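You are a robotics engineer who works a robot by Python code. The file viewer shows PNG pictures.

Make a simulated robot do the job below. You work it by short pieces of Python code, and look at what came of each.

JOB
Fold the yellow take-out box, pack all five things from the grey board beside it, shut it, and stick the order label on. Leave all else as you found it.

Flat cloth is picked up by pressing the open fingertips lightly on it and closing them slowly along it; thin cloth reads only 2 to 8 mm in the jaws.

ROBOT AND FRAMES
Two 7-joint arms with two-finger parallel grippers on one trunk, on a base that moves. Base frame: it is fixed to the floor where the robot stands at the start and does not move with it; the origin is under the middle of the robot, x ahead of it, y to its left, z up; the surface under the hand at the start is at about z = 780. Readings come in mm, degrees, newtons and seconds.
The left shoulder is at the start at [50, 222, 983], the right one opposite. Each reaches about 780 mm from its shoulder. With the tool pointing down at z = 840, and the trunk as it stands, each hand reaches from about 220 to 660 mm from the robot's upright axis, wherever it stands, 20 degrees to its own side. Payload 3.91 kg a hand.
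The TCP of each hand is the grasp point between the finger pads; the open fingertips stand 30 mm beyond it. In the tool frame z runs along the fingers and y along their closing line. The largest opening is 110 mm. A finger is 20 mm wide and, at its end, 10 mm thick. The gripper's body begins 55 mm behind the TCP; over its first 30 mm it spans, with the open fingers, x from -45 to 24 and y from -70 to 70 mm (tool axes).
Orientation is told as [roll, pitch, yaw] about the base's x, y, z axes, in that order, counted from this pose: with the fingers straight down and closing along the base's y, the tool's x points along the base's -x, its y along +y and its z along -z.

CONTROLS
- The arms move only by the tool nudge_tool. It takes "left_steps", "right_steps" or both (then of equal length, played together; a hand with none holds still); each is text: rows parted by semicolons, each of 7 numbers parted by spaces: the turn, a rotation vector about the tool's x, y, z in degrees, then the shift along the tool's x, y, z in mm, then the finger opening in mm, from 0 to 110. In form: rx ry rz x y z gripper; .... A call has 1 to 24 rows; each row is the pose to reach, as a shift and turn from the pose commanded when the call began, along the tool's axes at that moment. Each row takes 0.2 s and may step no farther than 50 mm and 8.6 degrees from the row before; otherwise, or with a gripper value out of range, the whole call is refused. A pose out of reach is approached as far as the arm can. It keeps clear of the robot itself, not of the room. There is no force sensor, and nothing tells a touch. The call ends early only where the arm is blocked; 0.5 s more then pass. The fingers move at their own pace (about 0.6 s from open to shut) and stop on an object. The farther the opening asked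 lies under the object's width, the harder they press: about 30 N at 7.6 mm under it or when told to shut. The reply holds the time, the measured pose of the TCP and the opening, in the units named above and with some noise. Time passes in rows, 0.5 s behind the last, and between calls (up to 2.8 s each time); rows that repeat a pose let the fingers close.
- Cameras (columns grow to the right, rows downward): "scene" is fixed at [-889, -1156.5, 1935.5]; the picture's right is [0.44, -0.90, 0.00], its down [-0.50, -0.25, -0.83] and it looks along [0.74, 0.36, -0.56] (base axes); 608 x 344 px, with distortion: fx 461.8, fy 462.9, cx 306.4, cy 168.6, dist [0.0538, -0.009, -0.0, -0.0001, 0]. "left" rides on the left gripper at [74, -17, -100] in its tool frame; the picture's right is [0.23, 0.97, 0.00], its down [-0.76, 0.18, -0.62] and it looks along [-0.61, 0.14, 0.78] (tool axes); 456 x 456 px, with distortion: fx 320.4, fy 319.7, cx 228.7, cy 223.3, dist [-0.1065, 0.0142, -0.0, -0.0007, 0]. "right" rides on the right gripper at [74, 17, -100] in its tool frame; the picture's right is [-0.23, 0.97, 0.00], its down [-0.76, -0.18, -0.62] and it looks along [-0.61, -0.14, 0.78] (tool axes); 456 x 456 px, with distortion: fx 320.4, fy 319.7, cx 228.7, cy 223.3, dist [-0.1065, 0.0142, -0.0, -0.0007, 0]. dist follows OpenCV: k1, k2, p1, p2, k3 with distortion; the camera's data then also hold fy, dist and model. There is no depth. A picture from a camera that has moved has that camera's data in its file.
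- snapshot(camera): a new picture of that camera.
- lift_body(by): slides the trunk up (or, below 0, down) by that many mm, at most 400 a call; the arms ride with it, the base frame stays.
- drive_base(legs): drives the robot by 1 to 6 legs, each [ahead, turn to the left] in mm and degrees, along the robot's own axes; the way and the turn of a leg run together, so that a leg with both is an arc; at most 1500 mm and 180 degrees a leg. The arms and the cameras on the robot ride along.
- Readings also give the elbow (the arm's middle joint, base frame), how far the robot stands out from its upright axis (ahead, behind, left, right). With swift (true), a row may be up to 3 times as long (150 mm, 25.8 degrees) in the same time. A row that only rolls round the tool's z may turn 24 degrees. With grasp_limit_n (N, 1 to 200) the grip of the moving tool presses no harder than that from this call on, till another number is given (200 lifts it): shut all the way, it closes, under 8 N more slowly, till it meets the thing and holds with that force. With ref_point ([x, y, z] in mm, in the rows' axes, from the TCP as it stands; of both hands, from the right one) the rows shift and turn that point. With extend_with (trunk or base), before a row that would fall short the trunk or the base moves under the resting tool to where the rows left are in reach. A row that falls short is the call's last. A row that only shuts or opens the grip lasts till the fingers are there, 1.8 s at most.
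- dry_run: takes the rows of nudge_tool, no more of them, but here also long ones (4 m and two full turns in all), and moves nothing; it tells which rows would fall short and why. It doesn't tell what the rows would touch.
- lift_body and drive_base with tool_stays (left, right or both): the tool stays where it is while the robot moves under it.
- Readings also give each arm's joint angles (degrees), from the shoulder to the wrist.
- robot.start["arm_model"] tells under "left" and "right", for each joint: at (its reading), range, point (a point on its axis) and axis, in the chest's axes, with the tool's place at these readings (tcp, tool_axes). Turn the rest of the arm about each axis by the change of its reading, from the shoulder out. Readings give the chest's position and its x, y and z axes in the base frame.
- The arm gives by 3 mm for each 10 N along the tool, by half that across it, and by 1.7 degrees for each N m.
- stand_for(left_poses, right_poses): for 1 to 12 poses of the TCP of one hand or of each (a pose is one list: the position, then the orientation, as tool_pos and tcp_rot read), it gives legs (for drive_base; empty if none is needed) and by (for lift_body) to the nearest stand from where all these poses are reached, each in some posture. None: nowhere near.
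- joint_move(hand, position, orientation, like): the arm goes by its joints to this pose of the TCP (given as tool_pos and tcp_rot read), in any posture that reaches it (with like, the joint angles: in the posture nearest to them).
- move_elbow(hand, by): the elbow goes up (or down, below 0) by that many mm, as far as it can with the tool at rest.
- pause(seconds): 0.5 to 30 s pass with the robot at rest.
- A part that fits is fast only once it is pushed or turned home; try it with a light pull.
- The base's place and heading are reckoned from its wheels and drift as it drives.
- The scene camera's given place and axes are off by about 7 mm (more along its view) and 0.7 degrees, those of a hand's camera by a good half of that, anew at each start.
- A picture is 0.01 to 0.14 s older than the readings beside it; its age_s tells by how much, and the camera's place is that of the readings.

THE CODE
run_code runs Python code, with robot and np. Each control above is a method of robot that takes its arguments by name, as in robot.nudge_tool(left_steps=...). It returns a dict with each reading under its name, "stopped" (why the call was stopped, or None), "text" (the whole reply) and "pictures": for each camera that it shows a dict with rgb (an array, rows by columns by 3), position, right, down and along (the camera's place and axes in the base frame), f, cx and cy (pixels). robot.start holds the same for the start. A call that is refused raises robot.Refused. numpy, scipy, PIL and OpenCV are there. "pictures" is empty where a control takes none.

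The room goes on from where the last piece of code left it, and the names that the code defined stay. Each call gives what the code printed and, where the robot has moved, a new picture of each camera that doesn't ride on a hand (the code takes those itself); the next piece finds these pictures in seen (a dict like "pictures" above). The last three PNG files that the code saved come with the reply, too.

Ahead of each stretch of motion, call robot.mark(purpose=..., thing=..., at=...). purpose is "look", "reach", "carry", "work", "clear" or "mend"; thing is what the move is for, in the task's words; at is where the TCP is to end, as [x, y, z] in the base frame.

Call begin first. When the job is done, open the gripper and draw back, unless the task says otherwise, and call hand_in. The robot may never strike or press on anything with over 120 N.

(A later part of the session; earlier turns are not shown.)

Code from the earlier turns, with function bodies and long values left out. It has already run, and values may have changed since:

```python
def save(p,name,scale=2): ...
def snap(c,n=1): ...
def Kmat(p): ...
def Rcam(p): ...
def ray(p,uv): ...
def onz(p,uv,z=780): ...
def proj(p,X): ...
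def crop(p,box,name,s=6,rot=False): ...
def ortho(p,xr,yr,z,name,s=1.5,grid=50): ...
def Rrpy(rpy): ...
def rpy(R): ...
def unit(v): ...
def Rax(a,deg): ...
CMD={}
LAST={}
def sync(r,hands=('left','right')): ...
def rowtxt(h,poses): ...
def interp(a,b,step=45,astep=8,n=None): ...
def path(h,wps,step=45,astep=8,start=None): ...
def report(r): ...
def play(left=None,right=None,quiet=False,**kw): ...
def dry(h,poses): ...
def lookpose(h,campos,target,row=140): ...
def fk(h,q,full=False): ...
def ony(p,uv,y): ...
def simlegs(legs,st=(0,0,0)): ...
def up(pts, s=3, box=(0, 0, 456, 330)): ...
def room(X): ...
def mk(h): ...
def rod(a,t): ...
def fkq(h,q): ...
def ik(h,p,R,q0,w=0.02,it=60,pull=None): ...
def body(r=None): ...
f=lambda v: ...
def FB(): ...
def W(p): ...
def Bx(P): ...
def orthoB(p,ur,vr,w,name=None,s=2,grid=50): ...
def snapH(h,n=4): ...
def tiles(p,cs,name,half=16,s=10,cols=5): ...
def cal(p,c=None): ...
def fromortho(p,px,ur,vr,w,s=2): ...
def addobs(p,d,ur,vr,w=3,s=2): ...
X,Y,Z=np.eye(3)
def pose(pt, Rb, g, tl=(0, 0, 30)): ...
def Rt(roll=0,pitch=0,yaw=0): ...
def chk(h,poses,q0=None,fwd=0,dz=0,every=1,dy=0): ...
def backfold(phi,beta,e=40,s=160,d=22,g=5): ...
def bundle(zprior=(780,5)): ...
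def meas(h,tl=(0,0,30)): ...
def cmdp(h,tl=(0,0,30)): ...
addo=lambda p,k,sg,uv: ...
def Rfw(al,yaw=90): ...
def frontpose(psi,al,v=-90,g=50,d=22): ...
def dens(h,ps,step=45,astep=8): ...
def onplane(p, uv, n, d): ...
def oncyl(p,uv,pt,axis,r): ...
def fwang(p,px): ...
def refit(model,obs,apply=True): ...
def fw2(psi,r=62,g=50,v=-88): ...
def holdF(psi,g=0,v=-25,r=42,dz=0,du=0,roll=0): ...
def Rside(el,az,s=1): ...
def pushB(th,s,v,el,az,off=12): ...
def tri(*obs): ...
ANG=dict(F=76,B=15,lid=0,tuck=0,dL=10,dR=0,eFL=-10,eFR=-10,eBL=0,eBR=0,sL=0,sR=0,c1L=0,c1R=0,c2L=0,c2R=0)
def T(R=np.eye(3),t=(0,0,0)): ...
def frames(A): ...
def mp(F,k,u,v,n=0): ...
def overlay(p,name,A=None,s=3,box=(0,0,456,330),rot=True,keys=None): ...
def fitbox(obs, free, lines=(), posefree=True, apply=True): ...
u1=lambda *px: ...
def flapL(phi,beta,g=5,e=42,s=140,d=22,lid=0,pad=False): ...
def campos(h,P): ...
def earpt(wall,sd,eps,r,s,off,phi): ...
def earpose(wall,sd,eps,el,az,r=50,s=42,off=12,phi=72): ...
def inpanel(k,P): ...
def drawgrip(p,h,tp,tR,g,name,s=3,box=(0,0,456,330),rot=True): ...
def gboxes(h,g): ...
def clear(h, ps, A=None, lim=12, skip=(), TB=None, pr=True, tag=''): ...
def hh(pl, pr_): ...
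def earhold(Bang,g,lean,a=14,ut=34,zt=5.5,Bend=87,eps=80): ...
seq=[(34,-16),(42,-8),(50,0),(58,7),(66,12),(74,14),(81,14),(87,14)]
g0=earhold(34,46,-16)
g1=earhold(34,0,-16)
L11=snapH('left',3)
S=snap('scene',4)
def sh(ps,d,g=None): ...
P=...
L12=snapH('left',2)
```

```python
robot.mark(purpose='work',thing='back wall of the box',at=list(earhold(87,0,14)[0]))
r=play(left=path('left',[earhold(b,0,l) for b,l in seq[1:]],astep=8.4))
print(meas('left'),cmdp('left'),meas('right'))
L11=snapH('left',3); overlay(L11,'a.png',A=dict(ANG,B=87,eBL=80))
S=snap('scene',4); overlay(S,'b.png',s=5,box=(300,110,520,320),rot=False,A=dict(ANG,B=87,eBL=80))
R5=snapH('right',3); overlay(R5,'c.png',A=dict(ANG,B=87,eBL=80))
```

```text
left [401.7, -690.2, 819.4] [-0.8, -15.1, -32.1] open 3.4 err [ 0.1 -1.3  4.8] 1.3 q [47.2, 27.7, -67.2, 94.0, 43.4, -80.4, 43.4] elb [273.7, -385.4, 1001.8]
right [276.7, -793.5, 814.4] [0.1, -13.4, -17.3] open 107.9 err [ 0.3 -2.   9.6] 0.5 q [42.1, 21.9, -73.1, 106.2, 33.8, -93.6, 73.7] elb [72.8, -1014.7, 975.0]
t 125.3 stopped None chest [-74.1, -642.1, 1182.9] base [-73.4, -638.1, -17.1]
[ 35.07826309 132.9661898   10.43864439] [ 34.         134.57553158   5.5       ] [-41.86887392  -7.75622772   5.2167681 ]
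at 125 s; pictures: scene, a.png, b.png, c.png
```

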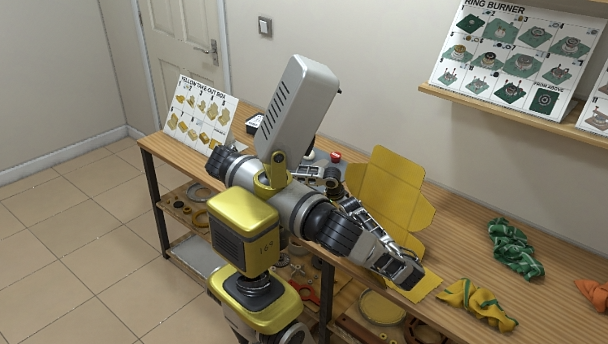

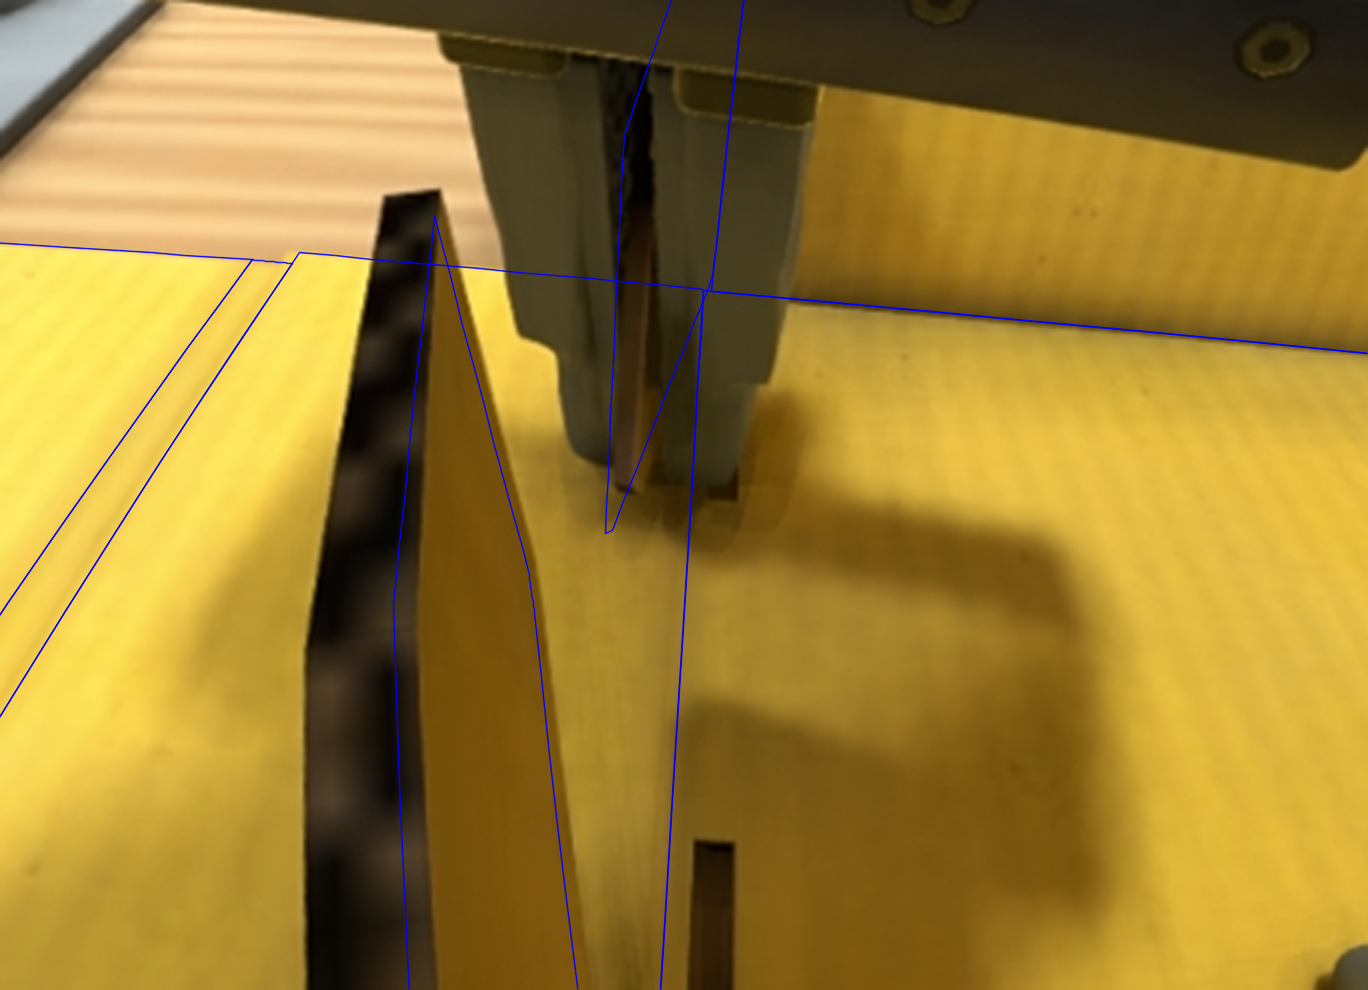

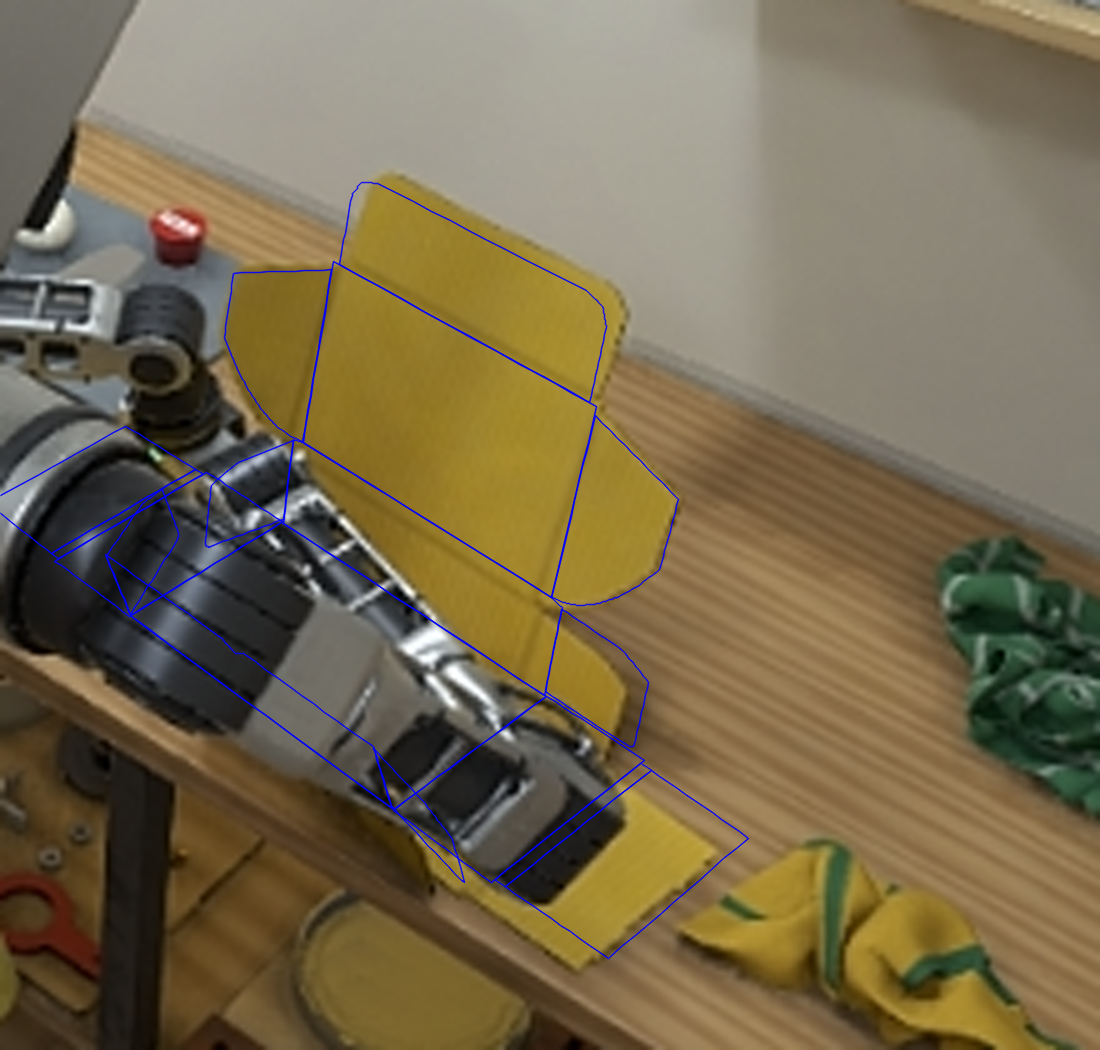

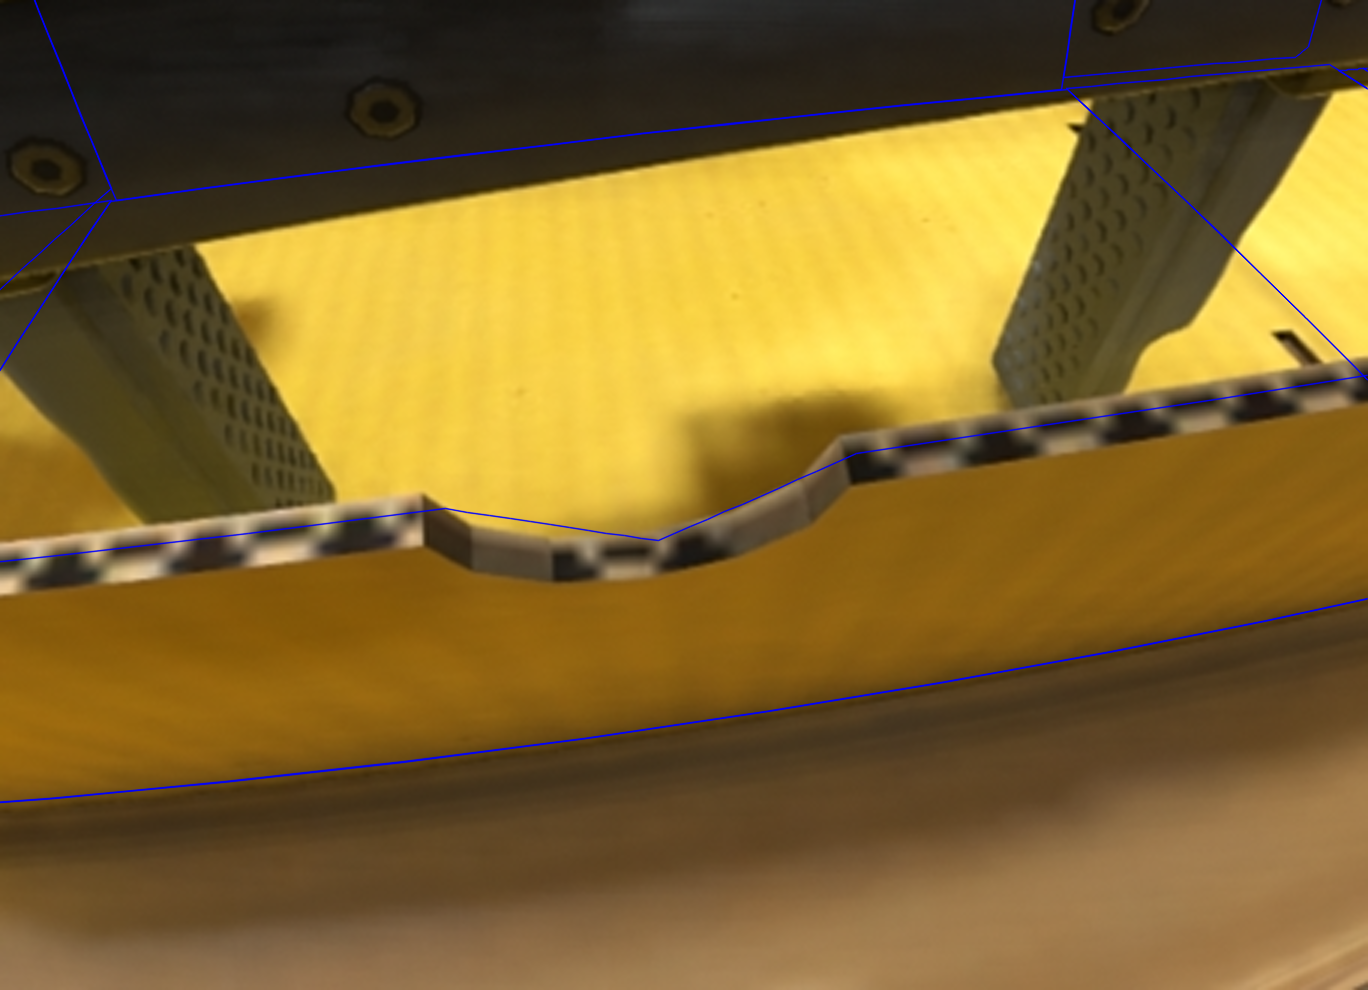

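```python
ps=earhold(87,0,14); 
r=play(left=[sh(ps,(-1,0,-4)),sh(ps,(-1.5,-0.5,-8.5))],quiet=True)
print(meas('left'),cmdp('left'),LAST['left_opening'])
r=play(left=[CMD['left']],grasp_limit_n=200)
print(meas('left'),cmdp('left'),meas('right'))
L11=snapH('left',3); overlay(L11,'a.png',A=dict(ANG,B=87,eBL=80))
S=snap('scene',4); overlay(S,'b.png',s=5,box=(300,110,520,320),rot=False,A=dict(ANG,B=87,eBL=80))
```

```text
[ 32.78258222 133.81098105   5.43692394] [ 32.5        134.07553158  -3.        ] 3.6
left [399.9, -688.6, 814.4] [-0.7, -15.0, -31.7] open 3.0 err [-0.1  0.2  8.3] 1.3 q [46.7, 27.6, -67.4, 93.9, 42.8, -80.1, 43.9] elb [274.4, -387.9, 999.9]
right [276.6, -793.4, 814.4] [0.0, -13.5, -17.2] open 107.9 err [ 0.2 -1.9  9.6] 0.5 q [42.1, 21.9, -73.1, 106.1, 33.7, -93.5, 73.7] elb [72.8, -1014.7, 975.0]
t 126.4 stopped None chest [-74.4, -641.5, 1182.4] base [-73.3, -638.1, -17.1]
[ 32.77520104 133.87318702   5.42438783] [ 32.5        134.07553158  -3.        ] [-41.94514126  -7.73731397   5.22890239]
at 126 s; pictures: scene, a.png, b.png
```

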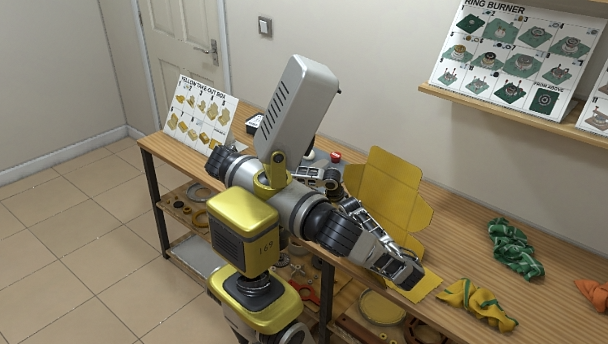

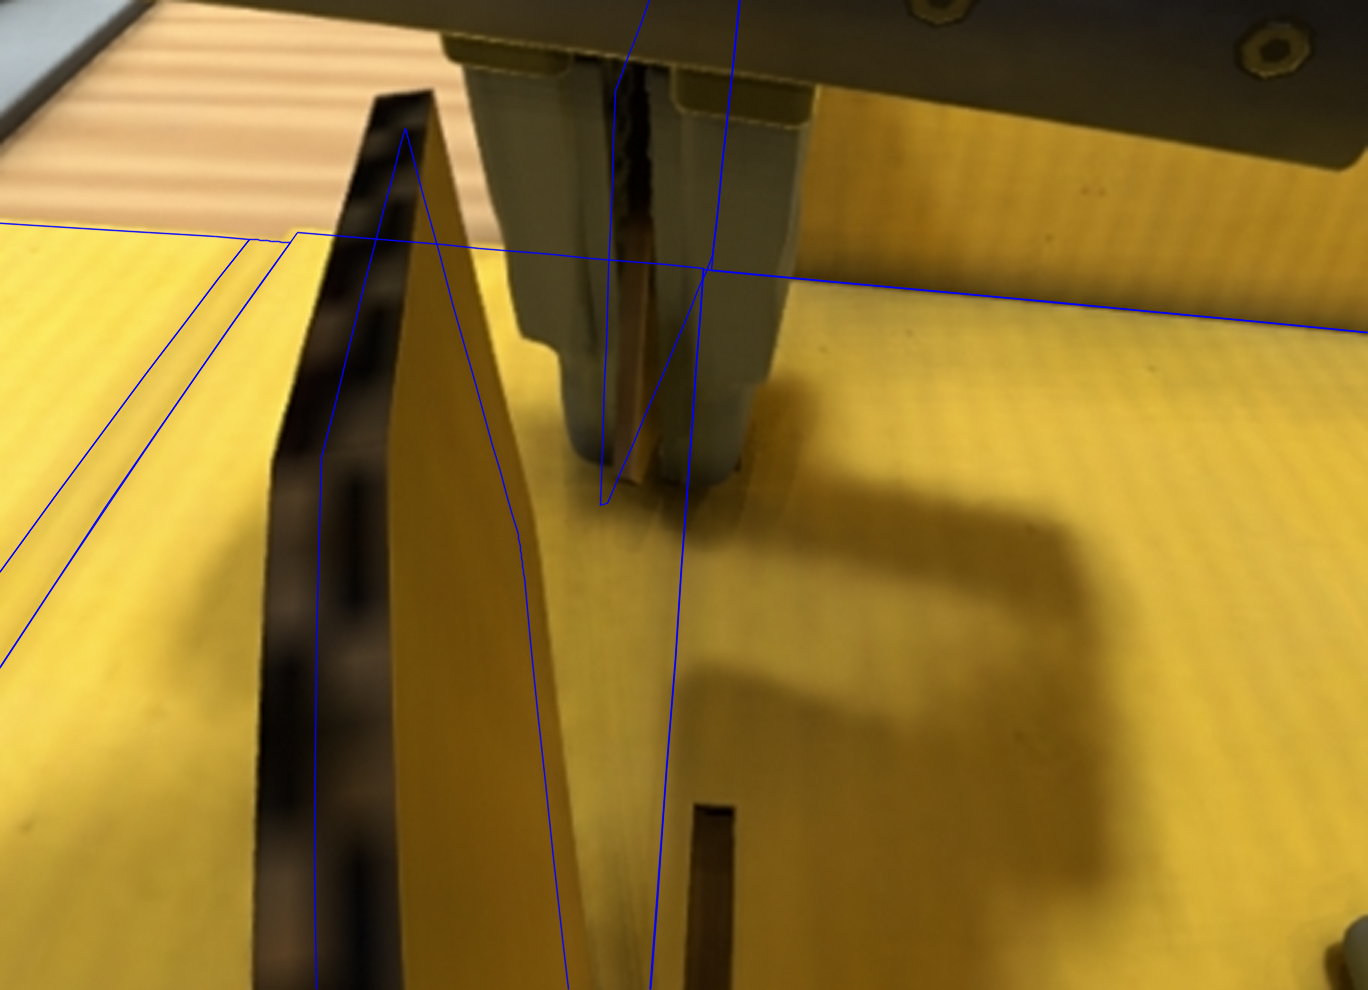

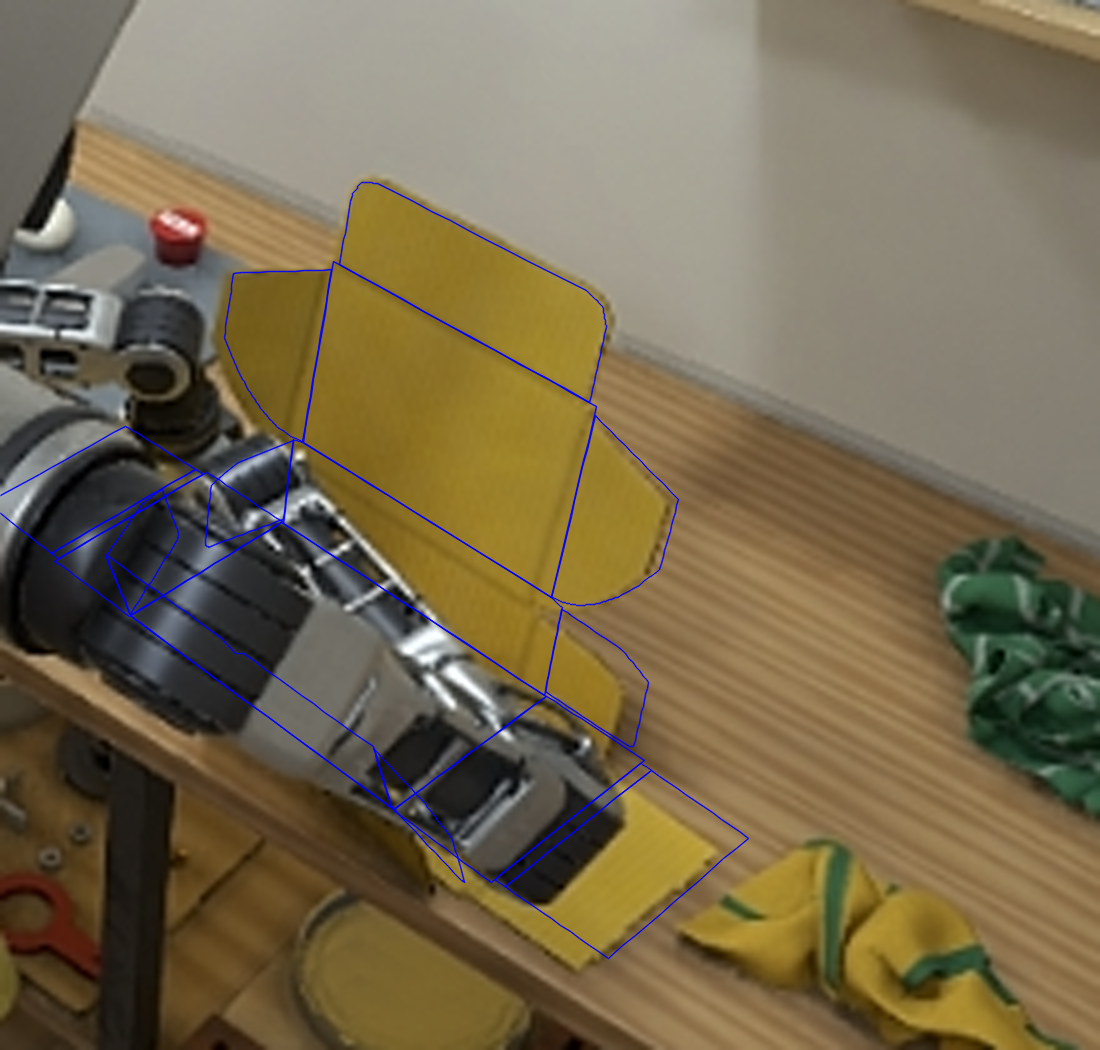

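```python
ANG.update(B=83.5,eBL=82,lid=-2)
SB=[(-6,40,0,57,42),(15,40,4,56,42),(35,42,12,54,42),(55,45,20,52,42),(75,48,27,50,42),(95,52,33,49,42),(115,55,39,48,42),(135,57,44,48,42),(152,58,48,48,42)]
wb=[]
for e,el,az,r_,s_ in SB:
    ps=earpose('B',-1,e,el,az,r_,s_,12,ANG['B']); wb.append(ps)
    clear('right',ps,dict(eBR=max(e,0)),lim=18,tag=f'{e} {Bx(ps[0]+30*ps[1][:,2]).round()} {hh(CMD["left"],ps)[0]}')
# way in
w0=[pose((-35,-40,60),Rt(roll=8,pitch=-10),60),pose((-10,-110,95),Rside(65,5,-1),10),pose((50,-205,85),Rside(48,0,-1),0),pose((100,-232,58),Rside(40,0,-1),0),pose((108,-205,47),Rside(40,0,-1),0)]
P=path('right',w0+[wb[0]])
for ps in P: clear('right',ps,lim=18,tag=f'in {Bx(ps[0]+30*ps[1][:,2]).round()} {hh(CMD["left"],ps)[0]}')
chk('right',P+path('right',wb[1:],start=wb[0]),every=3)
```

```text
-6 [ 104. -182.   41.] 257 eBR:tip++5,fin++2,tip-+5,fin-+4
15 [  83. -184.   44.] 254 eBR:tip+-1,fin+-1,tip-+1,fin-+2
35 [  65. -178.   46.] 245 eBR:tip++0,fin++1,tip-+2,fin-+6
55 [  51. -166.   47.] 232 dR:body+16 eBR:tip++0,fin++3,tip-+3,fin-+10
75 [  41. -151.   48.] 216 eBR:tip++1,fin++5,tip-+4,fin-+14
95 [  37. -134.   49.] 199 eBR:tip++1,fin++7,tip-+6,fin-+18
115 [  38. -117.   49.] 171 eBR:tip++1,fin++10,tip-+8
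135 [  44. -101.   48.] 142 eBR:tip++3,fin++12,tip-+11
152 [ 53. -90.  47.] 120 lid:body+13 dR:body+13 eBR:tip++2,fin++10,tip-+9
in [-39. -23.  28.] 53 
in [-35. -40.  60.] 76 
in [-27. -63.  71.] 107 
in [-18. -87.  83.] 140 
in [ -10. -110.   95.] 173 
in [  10. -141.   91.] 205 
in [  30. -173.   88.] 237 
in [  50. -205.   85.] 271 
in [  75. -218.   71.] 285 eBR:tip++16,tip-+17
in [ 100. -232.   58.] 303 
in [ 108. -205.   47.] 279 eBR:tip++9,fin++14,tip-+10
in [ 104. -182.   41.] 257 eBR:tip++5,fin++2,tip-+5,fin-+4
0 [ 32.  22. -57. 111.  32. -99.  65.] err 0.0 0.0 elb [ 211. -318. -233.]
3 [  21.   22.  -22.  115.   45. -106.   49.] err 0.0 0.0 elb [ 165. -327. -254.]
6 [  20.   29.   -4.   97.   67. -101.   25.] err 0.0 0.0 elb [ 157. -366. -238.]
9 [  34.   27.    2.   56.   71. -101.   -4.] err 0.0 0.0 elb [ 216. -359. -207.]
12 [ 25.  21.   6.  70.  67. -98.   5.] err 0.0 0.0 elb [ 187. -330. -242.]
15 [ 13.  21.   6.  91.  64. -90.  22.] err 0.0 0.0 elb [ 132. -330. -266.]
18 [  6.  16.  -0. 109.  44. -86.  50.] err 0.0 0.0 elb [  99. -306. -282.]
21 [ 10.   3.  -6. 109.  19. -90.  65.] err 0.0 0.0 elb [ 120. -235. -290.]
at 126 s; pictures: none, as the robot has not moved
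```

```python
robot.mark(purpose='reach',thing='right back ear of the box',at=list(wb[0][0]))
r=play(right=path('right',w0[:4]))
R6=snapH('right',3); overlay(R6,'a.png')
print(meas('left'),meas('right'))
```

```text
left [400.1, -688.5, 814.3] [-0.9, -15.1, -31.6] open 2.5 err [0.1 0.3 8.2] 1.5 q [46.6, 27.8, -67.4, 94.2, 42.7, -80.0, 44.0] elb [267.7, -387.9, 999.9]
right [318.6, -1078.3, 856.6] [49.8, 0.0, -22.3] open 0.0 err [-1.8 -0.2 -0.7] 0.2 q [39.1, 43.4, -32.6, 57.2, 102.4, -84.2, -2.5] elb [1.0, -1104.7, 1020.0]
t 129.6 stopped None chest [-73.0, -641.1, 1181.3] base [-73.3, -638.1, -17.1]
[ 32.95762127 133.94370114   5.33939431] [  98.38762834 -232.88794589   57.23626937]
at 130 s; pictures: scene, a.png
```

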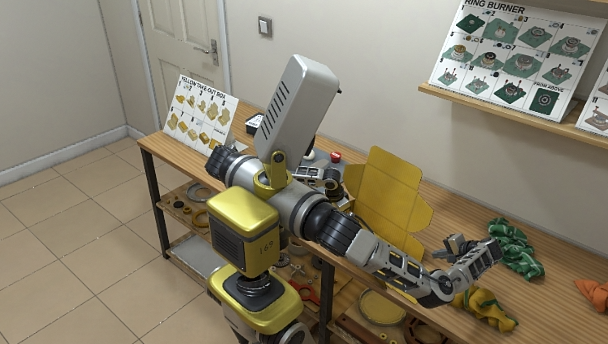

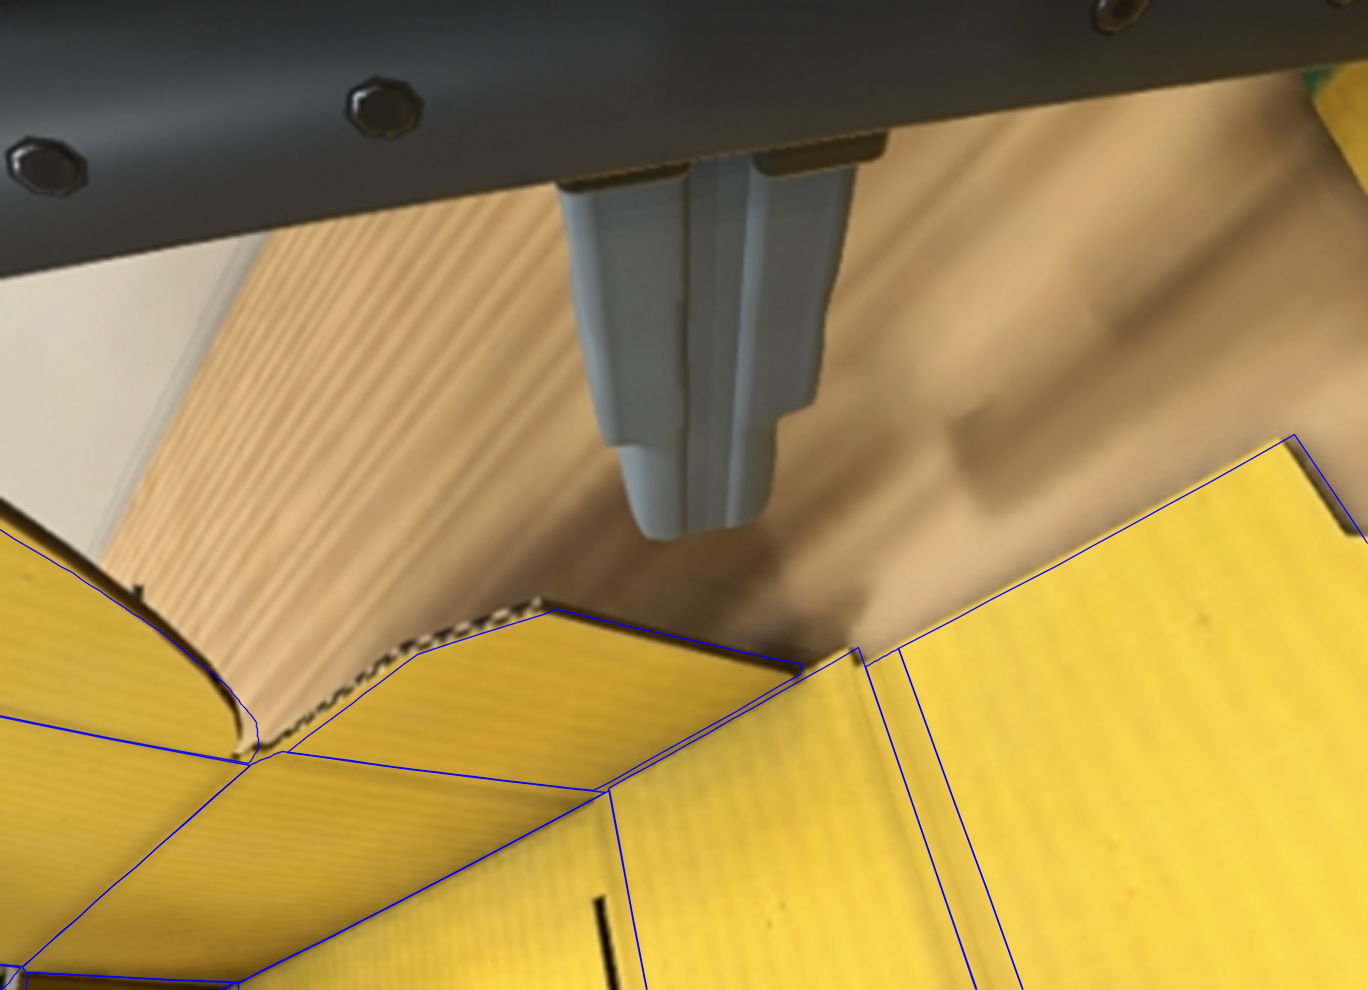

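```python
robot.mark(purpose='work',thing='right back ear of the box',at=list(wb[-1][0]))
r=play(right=path('right',w0[4:]+wb,step=35,astep=8.4))
R7=snapH('right',3); overlay(R7,'a.png',A=dict(ANG,eBR=150))
print(meas('left'),meas('right'),cmdp('right'))
```

```text
left [400.1, -689.1, 814.3] [-0.9, -15.3, -31.9] open 2.4 err [ 0.1 -0.3  8.2] 1.6 q [46.7, 27.7, -67.4, 94.1, 42.9, -79.9, 43.6] elb [269.0, -388.9, 999.4]
right [324.1, -912.4, 850.9] [31.8, 0.2, -70.6] open 0.0 err [-1.1  0.5 -1.5] 0.4 q [26.2, 39.0, -42.6, 109.9, 41.2, -69.3, 100.3] elb [-25.7, -1071.1, 971.2]
t 132.3 stopped None chest [-73.0, -641.3, 1181.1] base [-73.4, -638.1, -17.1]
[ 33.2767024  133.33225436   5.3668473 ] [ 52.0508821  -89.70996103  45.40337455] [ 53.33749331 -89.7521743   46.9804411 ]
at 132 s; pictures: scene, a.png
```

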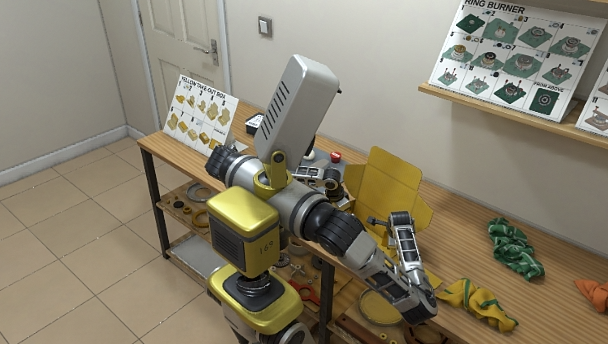

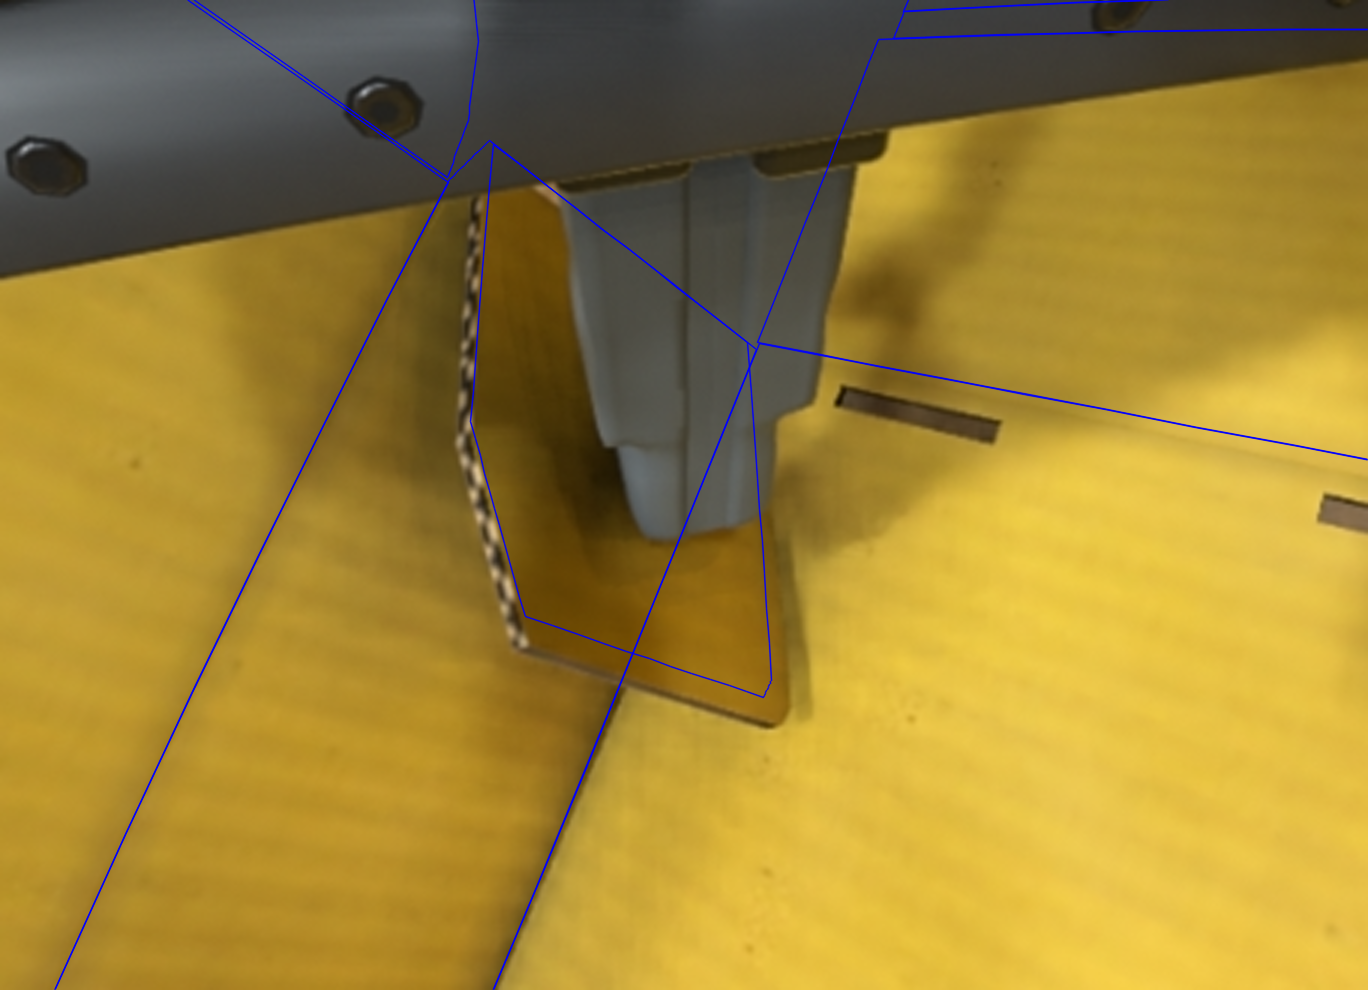

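```python
ANG.update(eBR=75)
SW=[(-5,56,24,56,56,80),(15,56,20,55,54,87),(40,56,15,53,50,86),(65,56,10,52,48,81),(90,56,7,51,46,74),(112,56,5,50,45,69),(133,56,5,50,45,65),(152,57,5,48,45,63)]
wf=[earpose('F',-1,e,el,az,r_,s_,12,ph) for e,el,az,r_,s_,ph in SW]
w0=[pose((30,-128,56),Rside(56,40,-1),0),pose((5,-172,68),Rside(55,30,-1),0),pose((-55,-222,78),Rside(55,20,-1),0),pose((-115,-226,72),Rside(56,18,-1),0),pose((-140,-198,60),Rside(56,20,-1),0)]
P=path('right',w0)
for ps in P: clear('right',ps,lim=18,tag=f'in {Bx(ps[0]+30*ps[1][:,2]).round()}')
for ps,s_ in zip(wf,SW): clear('right',ps,dict(eFR=s_[0],F=s_[5]),lim=18,tag=f'{s_[0]} {Bx(ps[0]+30*ps[1][:,2]).round()} {hh(CMD["left"],ps)[0]}')
P2=path('right',wf,start=P[-1],step=30)
chk('right',P+P2,every=3); dry('right',P+P2)
```

```text
in [  42. -109.   51.] eBR:tip++13,fin++8,tip-+9,fin-+1
in [  30. -128.   56.] eBR:tip++0,fin+-4,tip--4,fin--6
in [  18. -150.   62.] eBR:tip+-5,fin++13,tip-+1,fin-+15
in [   5. -172.   68.] 
in [ -25. -197.   73.] 
in [ -55. -222.   78.] 
in [ -85. -224.   75.] 
in [-115. -226.   72.] 
in [-140. -198.   60.] eFR:tip++11,tip-+14
-5 [-108. -181.   54.] 270 eFR:tip+-2,fin++5,tip-+1,fin-+6
15 [ -82. -183.   56.] 265 eFR:tip+-1,fin++7,tip-+3,fin-+9
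40 [ -60. -175.   53.] 254 eFR:tip+-2,fin++5,tip-+5,fin-+13
65 [ -47. -159.   55.] 237 eFR:tip++1,fin++7,tip-+8
90 [ -45. -139.   60.] 216 eFR:tip++1,fin++9,tip-+10
112 [ -50. -119.   62.] 197 eFR:tip++1,fin++9,tip-+7
133 [ -60. -101.   61.] 181 eFR:tip++0,fin++11,tip-+4,fin-+17
152 [-72. -90.  57.] 172 eFR:tip++2,fin++12,tip-+2,fin-+14
0 [ 18.  38. -30. 112.  44. -72.  88.] err 0.0 0.0 elb [ 140. -396. -225.]
3 [  3.  39.  -7. 116.  60. -78.  59.] err 0.0 0.0 elb [  82. -409. -231.]
6 [-19.  40.  15. 126.  72. -85.  41.] err 0.0 0.0 elb [  -4. -418. -219.]
9 [-26.  31.  13. 134.  60. -85.  44.] err 0.0 0.0 elb [ -44. -378. -236.]
12 [ -7.  33.   2. 121.  63. -89.  41.] err 0.0 0.0 elb [  39. -386. -249.]
15 [  5.  32. -10. 117.  63. -91.  41.] err 0.0 0.0 elb [  92. -376. -252.]
17 [  4.  30. -15. 122.  57. -90.  46.] err 0.0 0.0 elb [  86. -367. -259.]
every row is in reach
at 132 s; pictures: scene
```

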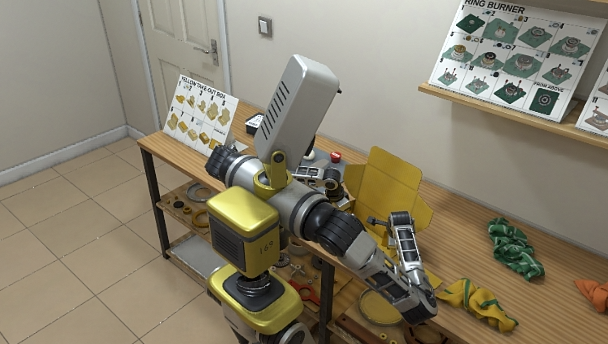

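```python
robot.mark(purpose='reach',thing='right front ear of the box',at=list(wf[0][0]))
r=play(right=P)
R8=snapH('right',3); overlay(R8,'a.png')
```

```text
left [400.2, -689.1, 814.3] [-0.9, -15.3, -31.9] open 2.4 err [ 0.2 -0.3  8.2] 1.6 q [46.7, 27.7, -67.4, 94.1, 42.8, -80.0, 43.7] elb [269.0, -388.9, 999.4]
right [105.8, -948.2, 864.4] [34.3, -0.1, -42.3] open 0.0 err [-3.1 -1.8 -0.5] 0.3 q [-8.3, 93.9, -37.7, 135.8, 69.7, -23.4, 69.5] elb [-158.6, -1158.3, 1187.6]
t 134.5 stopped None chest [-72.9, -641.2, 1181.1] base [-73.3, -638.1, -17.1]
at 134 s; pictures: scene, a.png
```

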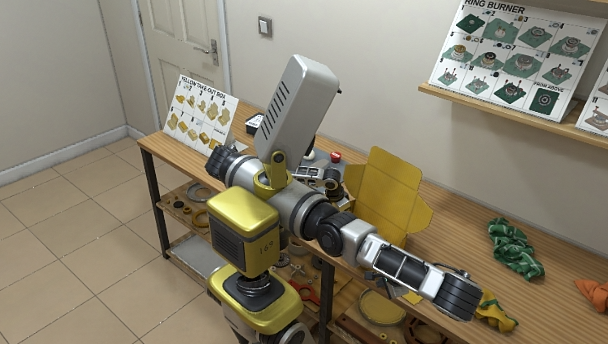

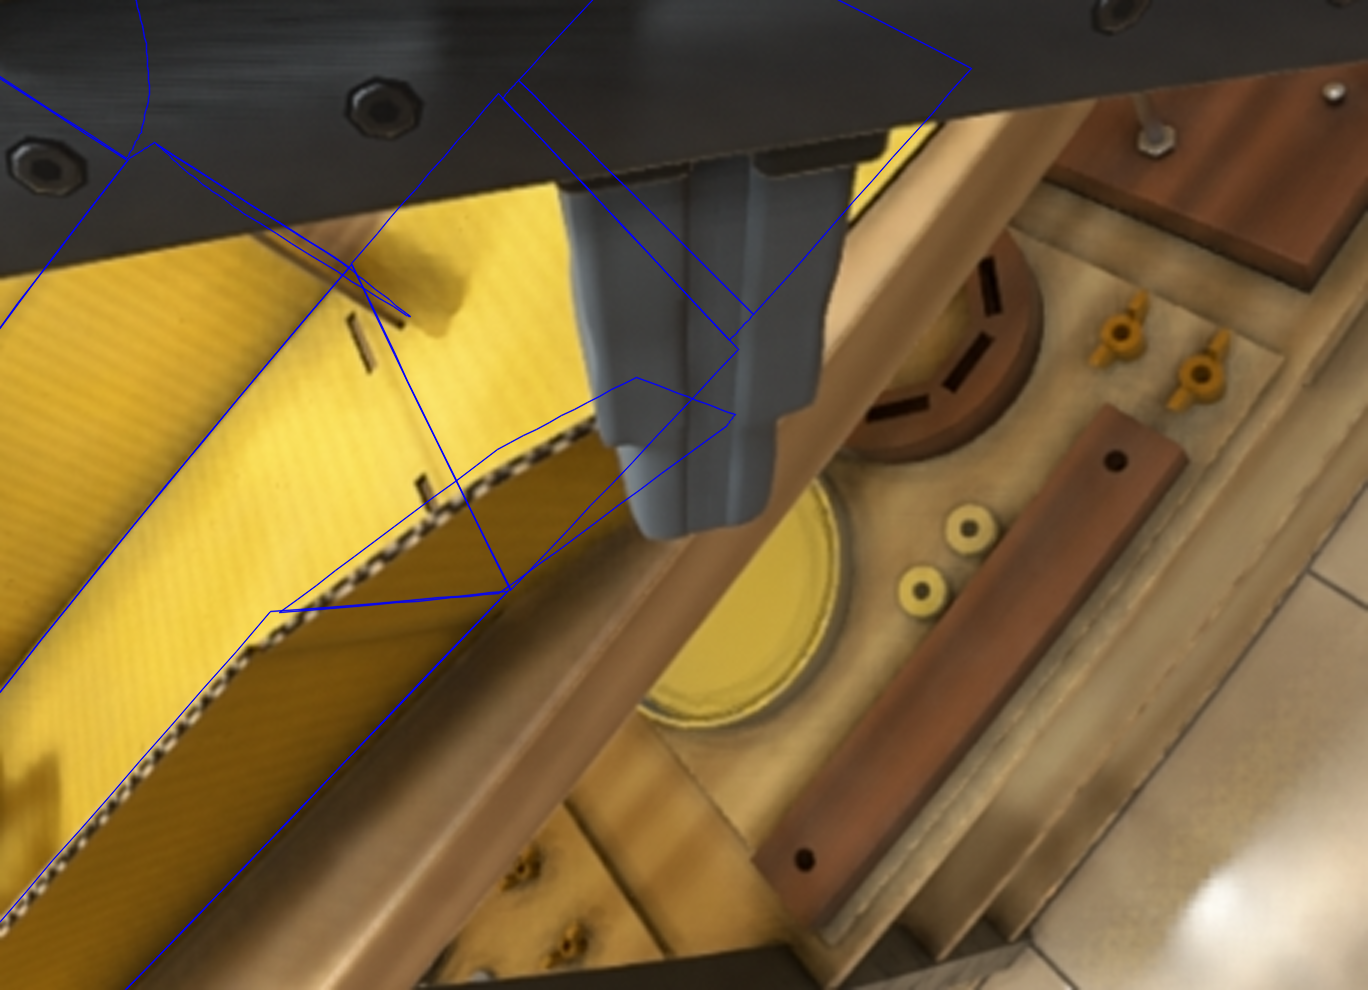

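```python
obs=[(R8,u1(351,316),'base',(59.5,-122.5,1.5)),(R8,u1(371,372),'base',(26.5,-122.5,1.5)),(R8,u1(421,477),'base',(-26.5,-122.5,1.5)),(R8,u1(250,650),'F',(-162.5,-127,0)),(R8,u1(403,325),'eBR',(86,-200.5,0)),
(R7,u1(840,396),'base',(59.5,-122.5,1.5)),(R7,u1(997,432),'base',(26.5,-122.5,1.5)),(R7,u1(1322,507),'base',(-26.5,-122.5,1.5)),(L11,u1(714,806),'base',(-26.5,122.5,1.5))]
lines=[(R8,u1(5,932),'F',(-162.5,100,0),(-162.5,-100,0)),(R8,u1(590,424),'eFR',(-157.6,-177.8,0),(-145,-201.5,0)),(R8,u1(400,545),'eFR',(-157.6,-177.8,0),(-160,-126.5,0)),(R8,u1(900,165),'c2R',(-78,-219.5,0),(-75.2,-298,0))]
fitbox(obs,['F','eFR','eBR'],lines,apply=True)
wf=[earpose('F',-1,e,el,az,r_,s_,12,ph) for e,el,az,r_,s_,ph in SW]
robot.mark(purpose='work',thing='right front ear of the box',at=list(wf[-1][0]))
r=play(right=path('right',wf,step=30))
R9=snapH('right',3); overlay(R9,'a.png',A=dict(ANG,eFR=150,F=65))
print(meas('left'),meas('right'),cmdp('right'))
```

```text
shift [-1.4  3.4 -0.5] sd [0.6 0.4 0.2] {'F': (68.9, 0.6), 'eFR': (-9.2, 1.1), 'eBR': (74.5, 0.8)} max res 3.3
left [401.8, -688.6, 814.2] [-0.9, -15.3, -31.8] open 2.4 err [1.8 0.2 8.1] 1.6 q [46.6, 27.8, -67.3, 94.0, 42.8, -79.9, 43.6] elb [271.0, -384.6, 1004.0]
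right [214.8, -869.9, 860.5] [33.2, -0.1, -27.8] open 0.0 err [-0.9 -0.3 -1.3] 0.2 q [20.9, 53.4, -44.5, 122.4, 68.1, -64.7, 59.3] elb [-78.7, -1110.8, 1013.2]
t 136.6 stopped None chest [-72.9, -642.4, 1183.4] base [-73.3, -638.0, -17.1]
[ 34.98836277 131.38860296   5.2668473 ] [-73.14908905 -90.2749412   55.39710883] [-72.41052088 -89.7521743   56.63600163]
at 137 s; pictures: scene, a.png
```

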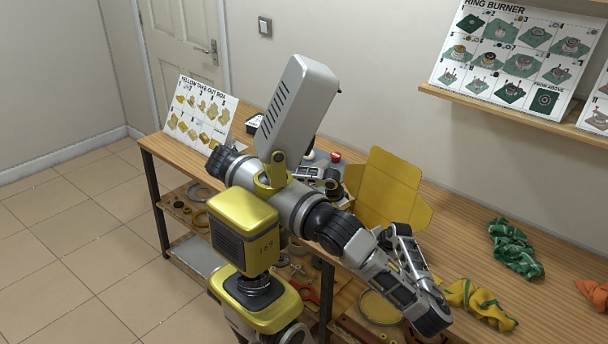

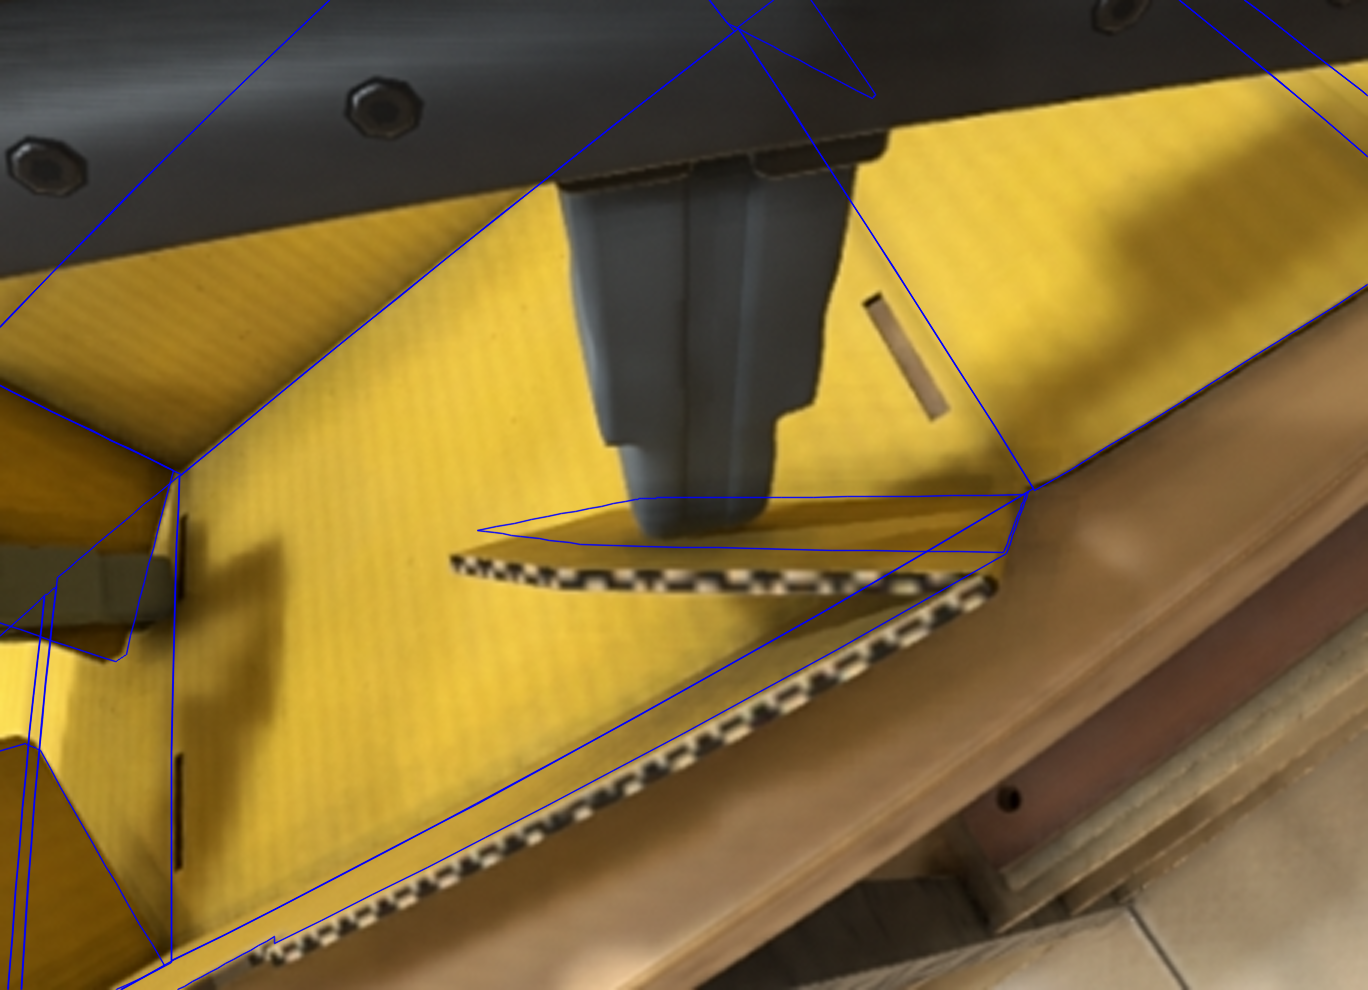

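```python
ANG.update(eFR=76,F=66)
HOLD=[CMD['left'][0].copy(),CMD['left'][1].copy(),0]
def rolled(ps,rho,v0,up_=0):
    Q=Rax(X,-rho*np.sign(v0)); c=np.array([0,v0,0.])
    return [W(c+Q@(Bx(ps[0])-c)+[0,0,up_]),FB()@Q@FB().T@ps[1],ps[2]]
Lfree=sh(HOLD,(0,0,8.5))
wr=[pose((-48,-118,70),Rside(56,5,-1),0),pose((-25,-170,100),Rside(50,3,-1),0),pose((-8,-260,115),Rside(43,0,-1),0),pose((0,-335,100),Rside(38,0,-1),0)]
P=path('right',wr)
for ps in P: clear('right',ps,lim=15,tag=f'{Bx(ps[0]+30*ps[1][:,2]).round()}')
n=len(P); PL=[HOLD]*(n-3)+[Lfree,rolled(Lfree,2.5,298),rolled(Lfree,5.5,298),rolled(Lfree,8,298)]
chk('right',P,every=4); chk('left',PL[-4:],every=3)
robot.mark(purpose='reach',thing='right side wall of the box',at=list(wr[-1][0]))
r=play(left=PL,right=P)
R10=snapH('right',3); crop(R10,(0,0,456,330),'a.png',s=3,rot=True)
L13=snapH('left',3); crop(L13,(0,0,456,330),'b.png',s=3,rot=True)
```

```text
[ -48. -118.   70.] eFR:tip++10,fin++6,tip-+2,fin--7
[ -36. -144.   85.] eFR:tip+-3,tip--1
[ -25. -170.  100.] 
[ -19. -200.  105.] 
[ -14. -230.  110.] 
[  -8. -260.  115.] 
[  -4. -297.  107.] 
[  -0. -335.  100.] 
0 [ 18.  53. -34. 119.  74. -69.  52.] err 0.0 0.0 elb [ 123. -454. -173.]
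4 [  6.  51.  -2. 102.  95. -87.  21.] err 0.0 0.0 elb [  89. -453. -185.]
7 [  10.   46.   12.   76.   94. -105.   -1.] err 0.0 0.0 elb [ 106. -439. -197.]
0 [ 39.  24. -57.  93.  37. -86.  37.] err 0.0 0.0 elb [ 236.  326. -209.]
3 [ 29.  18. -36.  97.  33. -92.  24.] err 0.0 0.0 elb [ 201.  302. -244.]
left [401.3, -682.6, 837.5] [-7.7, -15.1, -30.5] open 2.4 err [-1.2  0.3  0.2] 0.5 q [46.0, 31.6, -62.8, 97.3, 50.0, -78.3, 40.8] elb [266.8, -368.8, 1008.0]
right [183.6, -1132.3, 897.2] [52.0, -0.3, -22.9] open 0.0 err [-2.  -1.2 -1.3] 0.3 q [13.0, 69.2, -21.4, 76.7, 124.3, -82.2, -8.9] elb [-128.4, -1146.2, 1078.0]
t 139.6 stopped None chest [-72.1, -642.0, 1183.3] base [-73.3, -638.1, -17.1]
at 140 s; pictures: scene, a.png, b.png
```

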